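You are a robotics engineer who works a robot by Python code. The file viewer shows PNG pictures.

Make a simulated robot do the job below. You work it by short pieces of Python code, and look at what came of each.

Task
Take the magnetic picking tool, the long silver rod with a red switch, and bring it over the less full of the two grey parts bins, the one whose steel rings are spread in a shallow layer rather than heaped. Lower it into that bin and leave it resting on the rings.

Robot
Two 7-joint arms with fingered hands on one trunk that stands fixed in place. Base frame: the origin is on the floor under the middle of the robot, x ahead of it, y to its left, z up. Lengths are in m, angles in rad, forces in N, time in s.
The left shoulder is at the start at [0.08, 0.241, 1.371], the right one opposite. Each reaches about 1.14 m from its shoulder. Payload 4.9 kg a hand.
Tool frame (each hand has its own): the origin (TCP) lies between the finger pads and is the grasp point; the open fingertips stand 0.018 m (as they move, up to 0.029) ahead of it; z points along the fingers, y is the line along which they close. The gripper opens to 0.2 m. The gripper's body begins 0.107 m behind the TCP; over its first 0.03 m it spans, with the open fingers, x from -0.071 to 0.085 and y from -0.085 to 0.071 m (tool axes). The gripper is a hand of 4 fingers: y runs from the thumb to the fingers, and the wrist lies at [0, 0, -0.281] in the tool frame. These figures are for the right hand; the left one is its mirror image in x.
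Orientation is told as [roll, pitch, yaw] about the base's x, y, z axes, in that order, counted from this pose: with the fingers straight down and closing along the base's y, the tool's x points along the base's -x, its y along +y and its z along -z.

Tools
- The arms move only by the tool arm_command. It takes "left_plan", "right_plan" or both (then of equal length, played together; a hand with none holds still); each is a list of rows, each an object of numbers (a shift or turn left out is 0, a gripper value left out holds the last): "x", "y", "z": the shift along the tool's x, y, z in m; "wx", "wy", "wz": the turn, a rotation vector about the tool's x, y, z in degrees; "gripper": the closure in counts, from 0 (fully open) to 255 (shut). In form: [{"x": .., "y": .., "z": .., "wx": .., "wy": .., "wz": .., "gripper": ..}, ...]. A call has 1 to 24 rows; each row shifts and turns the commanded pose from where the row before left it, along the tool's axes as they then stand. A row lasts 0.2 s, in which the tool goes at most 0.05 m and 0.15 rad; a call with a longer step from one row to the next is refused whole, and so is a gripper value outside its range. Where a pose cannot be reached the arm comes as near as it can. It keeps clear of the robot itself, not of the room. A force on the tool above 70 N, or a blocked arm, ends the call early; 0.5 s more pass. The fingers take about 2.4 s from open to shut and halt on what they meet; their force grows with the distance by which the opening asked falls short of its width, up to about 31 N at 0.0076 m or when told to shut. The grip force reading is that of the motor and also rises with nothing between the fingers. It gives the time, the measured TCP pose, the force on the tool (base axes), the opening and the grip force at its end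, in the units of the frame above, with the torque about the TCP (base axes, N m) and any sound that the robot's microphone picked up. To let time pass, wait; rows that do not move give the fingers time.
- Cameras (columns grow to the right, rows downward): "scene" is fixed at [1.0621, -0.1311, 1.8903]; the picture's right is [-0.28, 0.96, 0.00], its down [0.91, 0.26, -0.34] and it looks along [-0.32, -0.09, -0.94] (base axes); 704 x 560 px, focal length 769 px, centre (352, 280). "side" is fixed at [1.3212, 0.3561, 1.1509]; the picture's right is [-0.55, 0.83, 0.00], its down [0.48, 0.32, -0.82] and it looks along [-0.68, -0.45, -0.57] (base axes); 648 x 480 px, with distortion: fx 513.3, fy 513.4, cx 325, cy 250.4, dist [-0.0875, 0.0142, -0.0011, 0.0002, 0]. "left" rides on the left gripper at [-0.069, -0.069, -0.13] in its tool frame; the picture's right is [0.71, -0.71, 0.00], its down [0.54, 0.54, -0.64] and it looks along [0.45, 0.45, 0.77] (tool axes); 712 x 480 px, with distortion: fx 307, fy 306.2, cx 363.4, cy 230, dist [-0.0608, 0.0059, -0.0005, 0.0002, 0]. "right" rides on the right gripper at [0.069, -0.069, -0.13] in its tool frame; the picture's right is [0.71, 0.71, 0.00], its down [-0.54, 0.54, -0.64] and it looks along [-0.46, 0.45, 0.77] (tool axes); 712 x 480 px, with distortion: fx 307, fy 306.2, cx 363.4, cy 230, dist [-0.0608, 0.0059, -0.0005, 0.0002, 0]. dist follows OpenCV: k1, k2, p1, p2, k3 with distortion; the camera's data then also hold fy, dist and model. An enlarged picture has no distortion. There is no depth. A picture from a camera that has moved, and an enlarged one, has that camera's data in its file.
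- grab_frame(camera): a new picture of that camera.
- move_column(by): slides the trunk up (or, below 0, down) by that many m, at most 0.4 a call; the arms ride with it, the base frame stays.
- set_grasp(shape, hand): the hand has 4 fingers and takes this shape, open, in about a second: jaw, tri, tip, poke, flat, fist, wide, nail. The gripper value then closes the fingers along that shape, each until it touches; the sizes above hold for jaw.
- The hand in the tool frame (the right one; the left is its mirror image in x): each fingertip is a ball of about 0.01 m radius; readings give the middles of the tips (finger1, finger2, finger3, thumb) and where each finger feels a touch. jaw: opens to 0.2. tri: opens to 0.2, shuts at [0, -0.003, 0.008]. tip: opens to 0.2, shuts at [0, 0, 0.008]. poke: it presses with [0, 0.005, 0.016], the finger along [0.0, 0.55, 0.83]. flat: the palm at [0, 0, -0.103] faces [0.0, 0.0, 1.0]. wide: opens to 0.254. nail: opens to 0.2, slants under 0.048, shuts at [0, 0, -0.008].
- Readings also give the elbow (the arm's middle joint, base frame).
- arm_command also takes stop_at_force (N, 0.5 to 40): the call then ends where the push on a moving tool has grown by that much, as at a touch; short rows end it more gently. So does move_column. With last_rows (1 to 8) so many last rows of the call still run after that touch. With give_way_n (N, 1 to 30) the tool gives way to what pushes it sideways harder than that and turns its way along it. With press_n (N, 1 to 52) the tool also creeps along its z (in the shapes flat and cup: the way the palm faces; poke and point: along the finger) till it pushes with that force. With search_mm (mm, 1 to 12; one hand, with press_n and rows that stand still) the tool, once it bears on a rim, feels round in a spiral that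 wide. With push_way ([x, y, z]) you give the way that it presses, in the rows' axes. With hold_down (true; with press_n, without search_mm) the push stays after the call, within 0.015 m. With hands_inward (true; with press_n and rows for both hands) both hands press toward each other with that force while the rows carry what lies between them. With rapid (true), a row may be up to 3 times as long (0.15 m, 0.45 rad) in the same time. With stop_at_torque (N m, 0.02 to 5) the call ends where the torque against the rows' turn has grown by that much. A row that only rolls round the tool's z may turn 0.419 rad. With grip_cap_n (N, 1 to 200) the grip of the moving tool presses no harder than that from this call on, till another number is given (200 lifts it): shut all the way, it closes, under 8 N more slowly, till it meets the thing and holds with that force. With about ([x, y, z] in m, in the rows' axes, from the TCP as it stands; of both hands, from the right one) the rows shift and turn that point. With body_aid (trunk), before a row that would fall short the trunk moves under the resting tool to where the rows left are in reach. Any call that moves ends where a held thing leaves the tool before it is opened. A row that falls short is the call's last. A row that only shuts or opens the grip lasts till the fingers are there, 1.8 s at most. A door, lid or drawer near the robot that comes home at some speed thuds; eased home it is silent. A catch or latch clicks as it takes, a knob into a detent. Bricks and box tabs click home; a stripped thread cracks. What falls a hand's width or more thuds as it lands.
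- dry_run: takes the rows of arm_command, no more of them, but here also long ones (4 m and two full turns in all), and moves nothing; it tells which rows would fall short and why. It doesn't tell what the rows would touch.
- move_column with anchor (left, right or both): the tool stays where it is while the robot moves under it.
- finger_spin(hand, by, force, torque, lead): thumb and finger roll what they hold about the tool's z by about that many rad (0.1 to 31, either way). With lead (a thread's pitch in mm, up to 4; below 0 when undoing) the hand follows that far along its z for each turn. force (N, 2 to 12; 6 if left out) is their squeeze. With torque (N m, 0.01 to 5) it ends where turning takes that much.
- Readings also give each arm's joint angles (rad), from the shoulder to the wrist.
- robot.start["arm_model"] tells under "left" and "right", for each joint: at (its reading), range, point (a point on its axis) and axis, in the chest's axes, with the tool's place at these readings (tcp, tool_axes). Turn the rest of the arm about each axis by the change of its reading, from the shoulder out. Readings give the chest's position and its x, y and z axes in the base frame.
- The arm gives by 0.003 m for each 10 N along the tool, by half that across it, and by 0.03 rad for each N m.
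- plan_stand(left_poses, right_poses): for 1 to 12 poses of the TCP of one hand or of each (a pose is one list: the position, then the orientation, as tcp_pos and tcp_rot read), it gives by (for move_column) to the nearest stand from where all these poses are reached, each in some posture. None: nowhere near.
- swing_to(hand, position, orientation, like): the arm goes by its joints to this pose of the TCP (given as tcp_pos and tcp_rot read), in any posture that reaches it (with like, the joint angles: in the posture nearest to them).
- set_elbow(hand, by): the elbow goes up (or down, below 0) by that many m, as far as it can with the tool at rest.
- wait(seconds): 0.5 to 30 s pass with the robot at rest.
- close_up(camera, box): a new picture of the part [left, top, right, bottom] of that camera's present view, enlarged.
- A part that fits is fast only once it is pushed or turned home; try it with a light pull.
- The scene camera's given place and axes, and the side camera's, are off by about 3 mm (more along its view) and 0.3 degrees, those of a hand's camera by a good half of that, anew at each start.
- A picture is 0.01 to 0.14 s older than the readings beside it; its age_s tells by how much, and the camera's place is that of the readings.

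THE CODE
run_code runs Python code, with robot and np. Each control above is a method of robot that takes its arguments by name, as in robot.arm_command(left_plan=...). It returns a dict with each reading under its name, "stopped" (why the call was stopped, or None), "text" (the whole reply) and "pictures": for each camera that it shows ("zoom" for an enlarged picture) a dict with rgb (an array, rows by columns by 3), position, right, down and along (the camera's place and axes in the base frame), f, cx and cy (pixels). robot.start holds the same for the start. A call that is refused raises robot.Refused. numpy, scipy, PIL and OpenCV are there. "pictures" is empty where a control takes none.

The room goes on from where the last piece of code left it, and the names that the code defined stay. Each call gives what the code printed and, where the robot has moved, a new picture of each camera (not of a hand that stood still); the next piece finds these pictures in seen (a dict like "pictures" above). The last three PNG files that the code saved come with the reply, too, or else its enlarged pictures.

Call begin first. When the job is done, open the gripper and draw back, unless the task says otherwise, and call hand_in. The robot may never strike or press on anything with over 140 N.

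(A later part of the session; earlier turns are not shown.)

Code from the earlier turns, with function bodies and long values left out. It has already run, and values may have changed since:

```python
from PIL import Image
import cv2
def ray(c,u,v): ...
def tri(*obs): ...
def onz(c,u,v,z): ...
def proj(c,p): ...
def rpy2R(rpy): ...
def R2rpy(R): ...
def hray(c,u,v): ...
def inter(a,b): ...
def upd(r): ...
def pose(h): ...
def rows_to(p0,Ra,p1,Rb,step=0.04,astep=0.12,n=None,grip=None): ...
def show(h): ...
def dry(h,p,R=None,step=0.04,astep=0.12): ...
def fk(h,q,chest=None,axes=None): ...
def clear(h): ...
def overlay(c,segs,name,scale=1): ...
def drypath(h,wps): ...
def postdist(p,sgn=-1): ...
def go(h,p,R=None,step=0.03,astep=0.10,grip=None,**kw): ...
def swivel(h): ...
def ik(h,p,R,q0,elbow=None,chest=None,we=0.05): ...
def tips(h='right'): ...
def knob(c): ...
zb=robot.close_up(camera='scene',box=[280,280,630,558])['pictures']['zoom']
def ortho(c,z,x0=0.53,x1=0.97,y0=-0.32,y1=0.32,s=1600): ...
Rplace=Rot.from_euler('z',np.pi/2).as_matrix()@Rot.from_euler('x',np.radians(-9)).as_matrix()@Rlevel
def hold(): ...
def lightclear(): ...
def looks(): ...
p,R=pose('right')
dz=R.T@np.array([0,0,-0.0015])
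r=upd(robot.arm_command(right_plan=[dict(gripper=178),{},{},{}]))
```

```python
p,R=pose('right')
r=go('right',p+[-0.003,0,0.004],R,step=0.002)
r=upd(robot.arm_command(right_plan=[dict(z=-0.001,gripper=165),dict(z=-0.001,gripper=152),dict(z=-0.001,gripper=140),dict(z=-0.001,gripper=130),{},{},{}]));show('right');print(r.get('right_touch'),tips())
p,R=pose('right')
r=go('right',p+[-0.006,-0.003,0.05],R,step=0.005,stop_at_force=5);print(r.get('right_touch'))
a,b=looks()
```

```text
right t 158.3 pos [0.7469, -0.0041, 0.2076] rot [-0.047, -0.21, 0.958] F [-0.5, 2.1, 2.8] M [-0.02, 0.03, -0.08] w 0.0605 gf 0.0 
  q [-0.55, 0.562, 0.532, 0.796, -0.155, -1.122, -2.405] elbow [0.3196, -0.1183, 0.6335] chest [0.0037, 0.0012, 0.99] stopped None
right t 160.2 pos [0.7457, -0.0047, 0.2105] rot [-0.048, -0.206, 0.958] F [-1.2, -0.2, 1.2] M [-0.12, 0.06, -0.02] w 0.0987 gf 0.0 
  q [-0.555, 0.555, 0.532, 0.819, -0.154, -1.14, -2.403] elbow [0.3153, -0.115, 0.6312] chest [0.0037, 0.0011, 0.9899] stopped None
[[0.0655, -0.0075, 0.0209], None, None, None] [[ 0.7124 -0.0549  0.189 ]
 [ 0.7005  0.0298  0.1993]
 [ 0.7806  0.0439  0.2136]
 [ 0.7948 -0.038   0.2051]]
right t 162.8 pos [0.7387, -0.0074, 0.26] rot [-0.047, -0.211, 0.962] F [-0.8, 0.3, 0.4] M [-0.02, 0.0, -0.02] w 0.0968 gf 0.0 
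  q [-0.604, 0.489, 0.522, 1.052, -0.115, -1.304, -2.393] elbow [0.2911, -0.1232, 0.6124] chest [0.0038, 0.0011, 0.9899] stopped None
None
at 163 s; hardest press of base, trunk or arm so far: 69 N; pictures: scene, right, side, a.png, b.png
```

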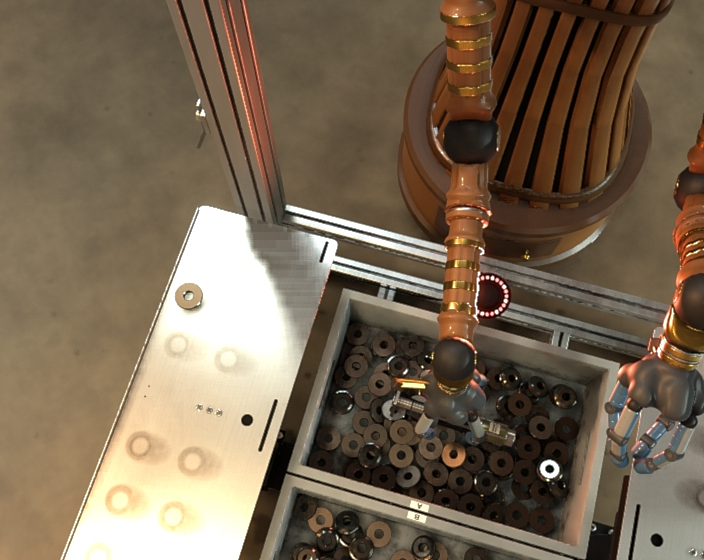

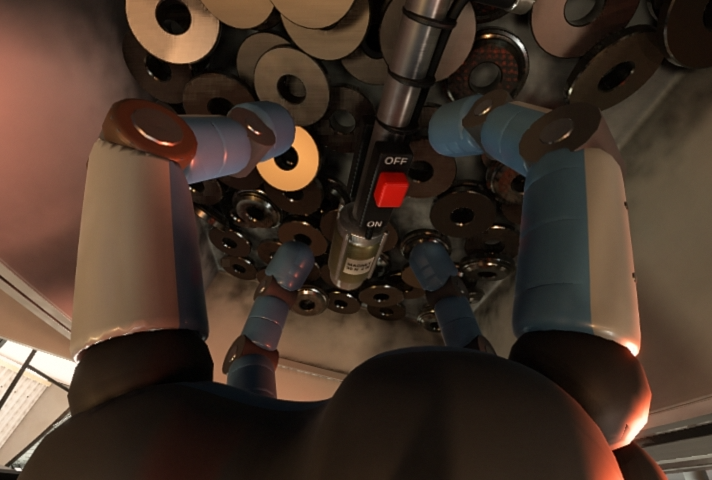

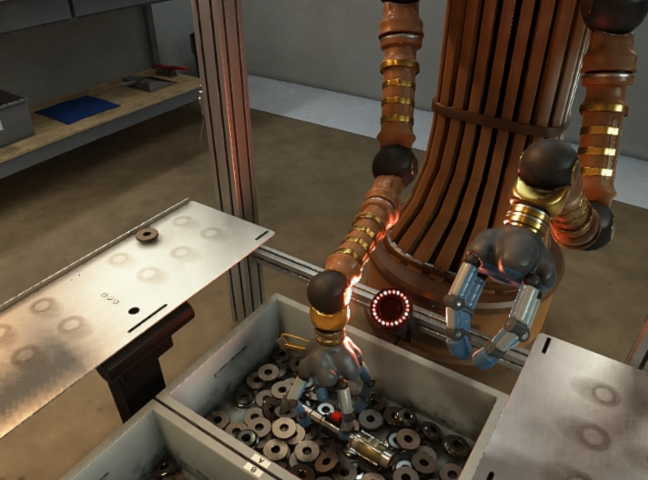

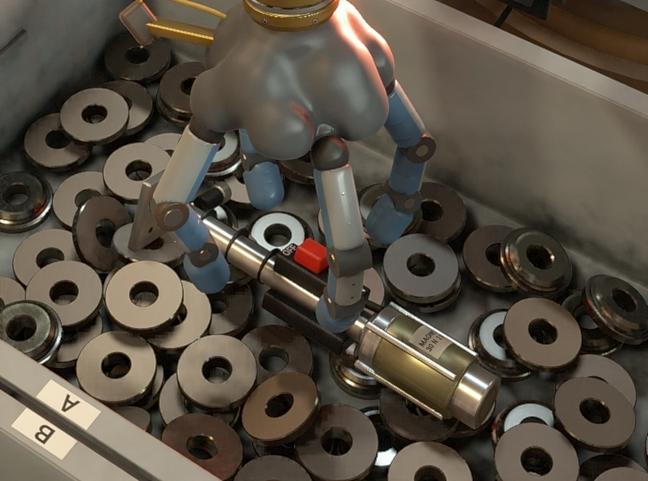

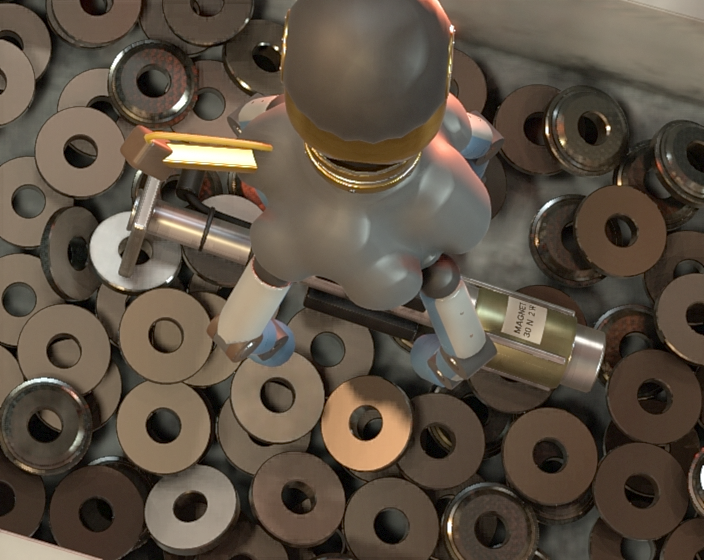

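```python
r=go('right',[0.73,-0.03,0.40],Rplace,step=0.02);lightclear()
r=upd(robot.move_column(by=0.2));show('right');clear('right');clear('left')
assert not r['stopped']
r=go('right',[0.68,-0.17,0.62],Rplace,step=0.025);clear('right')
r=upd(robot.arm_command(right_plan=[dict(gripper=0)]))
f1=robot.close_up(camera='scene',box=[375,365,535,485])['pictures']['zoom']
r=upd(robot.wait(seconds=4));show('right');print(r['text'][-200:])
f2=robot.close_up(camera='scene',box=[375,365,535,485])['pictures']['zoom']
print('diff',np.abs(cv2.GaussianBlur(f1['rgb'],(0,0),2).astype(int)-cv2.GaussianBlur(f2['rgb'],(0,0),2)).max())
Image.fromarray((255*(f2['rgb']/255.)**0.7).astype(np.uint8)).save('f2.png')
f3=robot.close_up(camera='side',box=[265,370,415,480])['pictures']['zoom'];Image.fromarray((255*(f3['rgb']/255.)**0.7).astype(np.uint8)).save('f3.png')
zb2=robot.close_up(camera='scene',box=[280,280,630,558])['pictures']['zoom']
Image.fromarray(np.vstack([ortho(zb,0.178,s=1200),ortho(zb2,0.178,s=1200)])).save('ortho2.png')
```

```text
right t 165.0 pos [0.7313, -0.03, 0.4003] rot [-0.044, -0.2, 0.961] F [-0.5, 0.2, 0.4] M [0.04, -0.01, 0.01] w 0.0969 gf 0.3 
  q [-0.63, 0.466, 0.515, 1.436, -0.106, -1.67, -2.403] elbow [0.2795, -0.1211, 0.6047] chest [0.0038, 0.0011, 0.9898] stopped None
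  forearm-light 0.284
right t 168.0 pos [0.7294, -0.0296, 0.601] rot [-0.044, -0.2, 0.961] F [0.0, 0.0, 0.7] M [0.03, -0.05, 0.01] w 0.0969 gf 0.0 
  q [-0.649, 0.466, 0.539, 1.442, -0.115, -1.672, -2.41] elbow [0.2766, -0.1166, 0.8049] chest [0.0062, 0.0023, 1.1886] stopped None
  axis clearance to post upper/fore/hand [0.369, 0.375, 0.468]
  axis clearance to post upper/fore/hand [0.197, 0.172, 0.249]
right t 170.3 pos [0.6819, -0.1708, 0.6191] rot [-0.044, -0.212, 0.961] F [0.5, 0.3, -0.4] M [-0.01, -0.01, -0.03] w 0.0969 gf 0.1 
  q [-0.534, 0.316, 0.6, 1.705, -0.019, -1.815, -2.59] elbow [0.2379, -0.1749, 0.7743] chest [0.0047, 0.0005, 1.1895] stopped None
  axis clearance to post upper/fore/hand [0.342, 0.284, 0.318]
right t 176.1 pos [0.6805, -0.1695, 0.6189] rot [-0.044, -0.212, 0.961] F [-0.1, -0.7, 0.1] M [0.03, 0.01, 0.02] w 0.1997 gf 0.0 
  q [-0.536, 0.312, 0.6, 1.707, -0.017, -1.815, -2.588] elbow [0.2388, -0.1734, 0.7752] chest [0.0047, 0.0006, 1.1895] stopped None
): [-0.209, 0.631]
chest position: [0.0047, 0.0006, 1.1895]
chest axes: [[1.0, 0.0, -0.004], [0.0, 1.0, -0.0005], [0.004, 0.0005, 1.0]]
hardest press of base, trunk or arm so far: 69 N
stops so far: 2
diff 2
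at 176 s; hardest press of base, trunk or arm so far: 69 N; pictures: scene, right, left, side, f2.png, f3.png, ortho2.png
```

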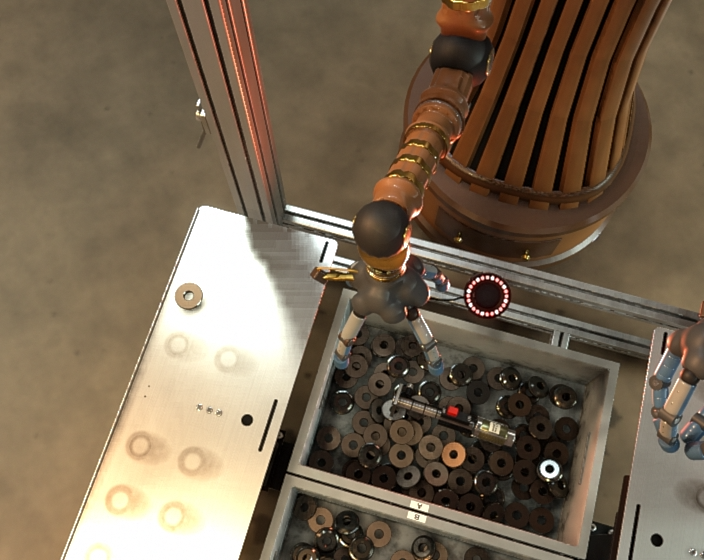

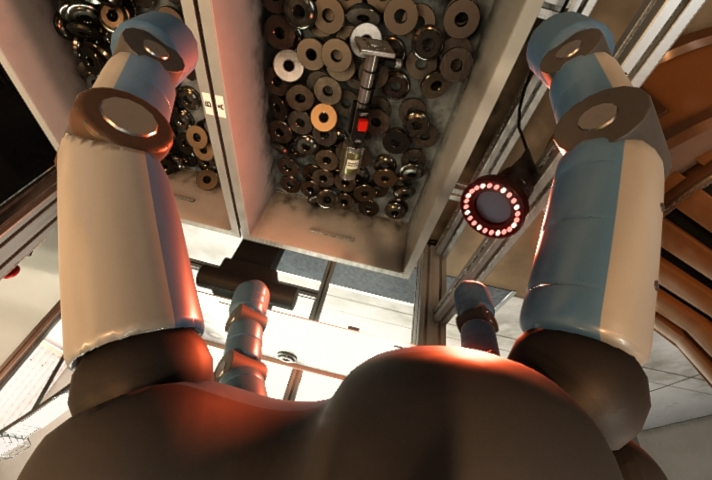

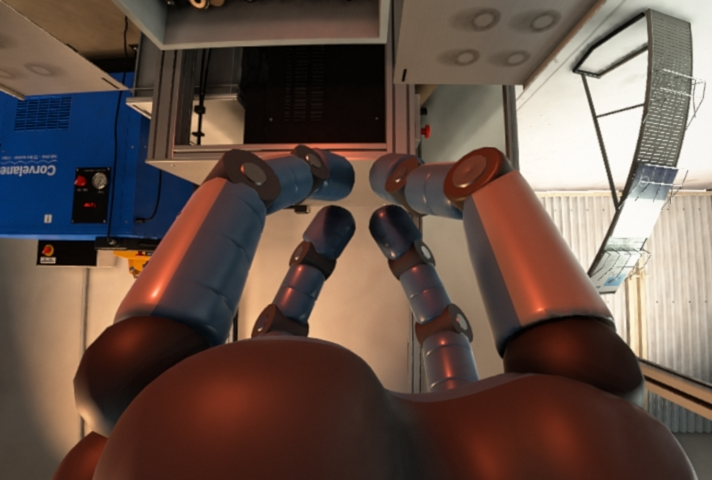

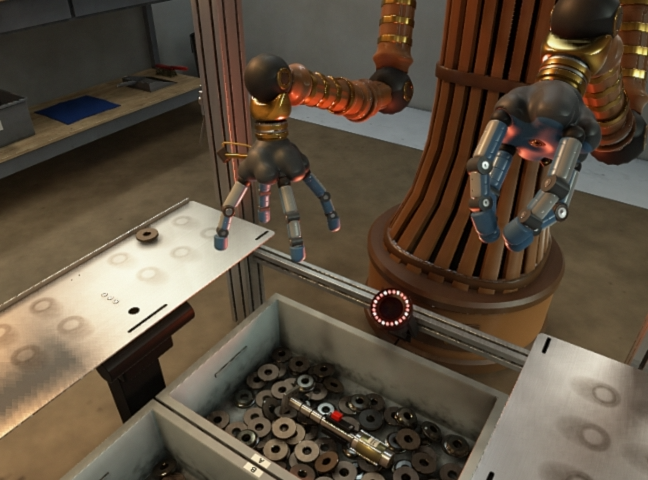

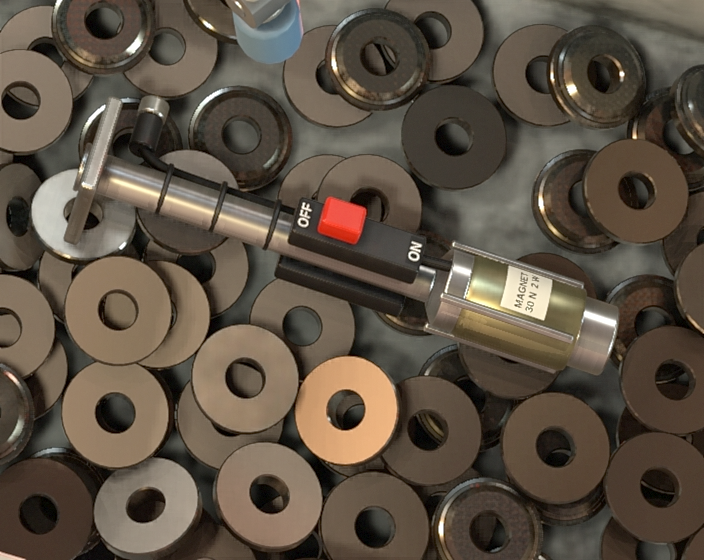

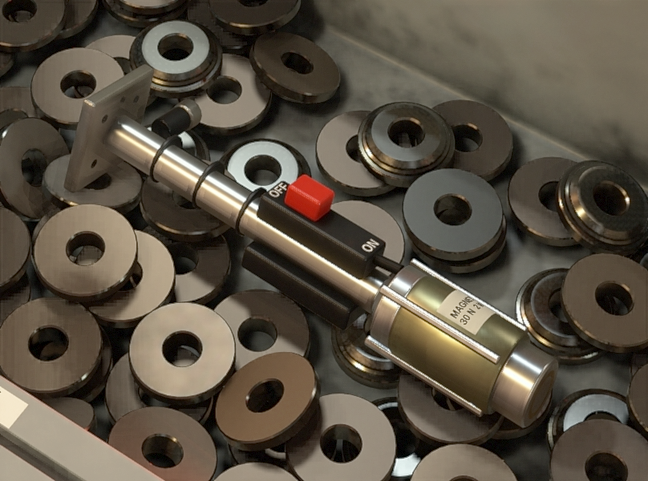

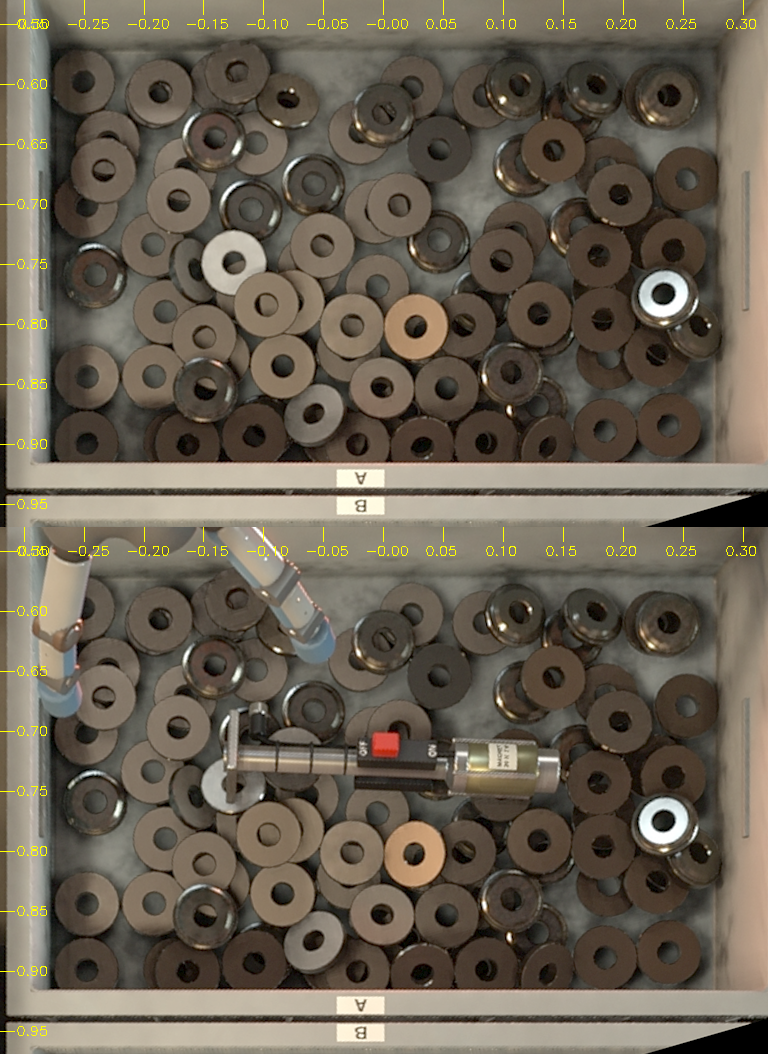

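```python
r=upd(robot.arm_command(left_plan=[dict(gripper=0)]));show('left');show('right');print(r['text'][-160:])
print('label',tri((f2,522,291),(f3,464,310)),'knob',tri((f2,343,214),(f3,311,190)))
```

```text
left t 179.2 pos [0.792, 0.2529, 0.8374] rot [0.625, 0.523, -2.2] F [0.8, -0.6, -0.1] M [0.01, 0.02, 0.01] w 0.1987 gf 0.0 
  q [0.538, 0.384, -0.606, 2.011, 0.143, -1.525, -0.625] elbow [0.2626, 0.3256, 0.7865] chest [0.0047, 0.0005, 1.1895] stopped None
right t 179.2 pos [0.6805, -0.1696, 0.6189] rot [-0.044, -0.212, 0.961] F [0.3, 0.3, -0.2] M [-0.02, 0.02, 0.0] w 0.1997 gf 0.0 
  q [-0.536, 0.312, 0.6, 1.707, -0.019, -1.815, -2.588] elbow [0.2388, -0.1734, 0.7752] chest [0.0047, 0.0005, 1.1895] stopped None
47, 0.0005, 1.1895]
chest axes: [[1.0, 0.0, -0.004], [0.0, 1.0, -0.0005], [0.004, 0.0005, 1.0]]
hardest press of base, trunk or arm so far: 69 N
stops so far: 2
label (array([0.7308, 0.0895, 0.2184]), [0.0024, 0.0024]) knob (array([ 0.7215, -0.0049,  0.2325]), [0.0028, 0.0028])
at 179 s; hardest press of base, trunk or arm so far: 69 N; pictures: scene, left, side
```

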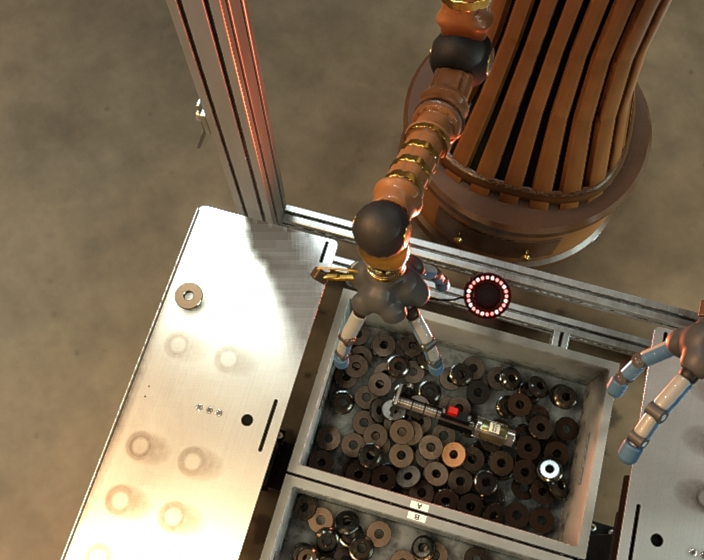

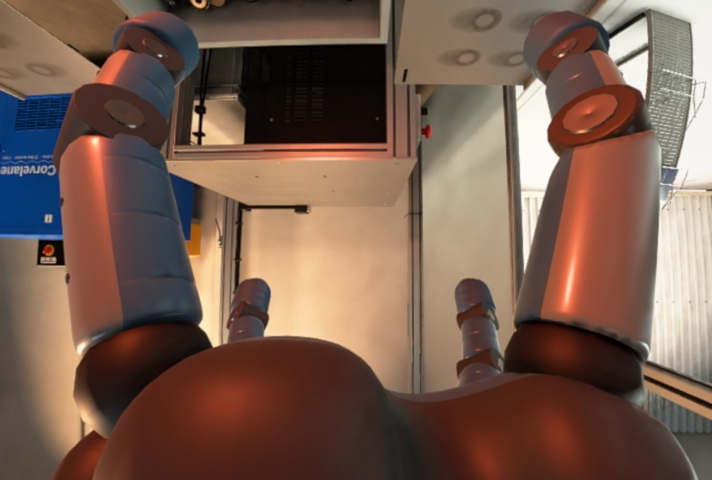

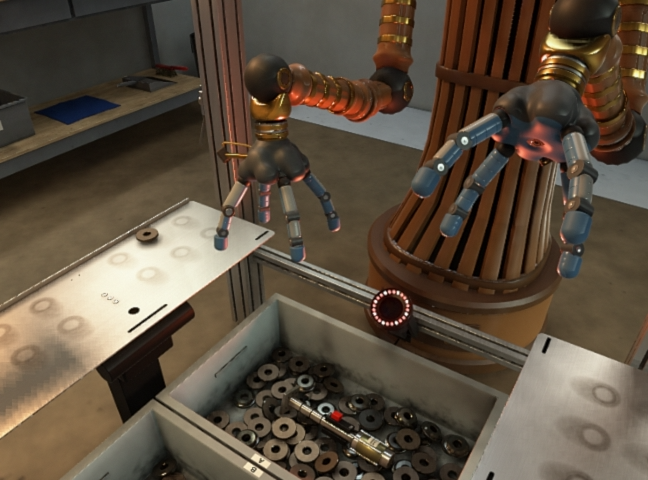

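Request:
hand_in()

```text
Handed in.
```

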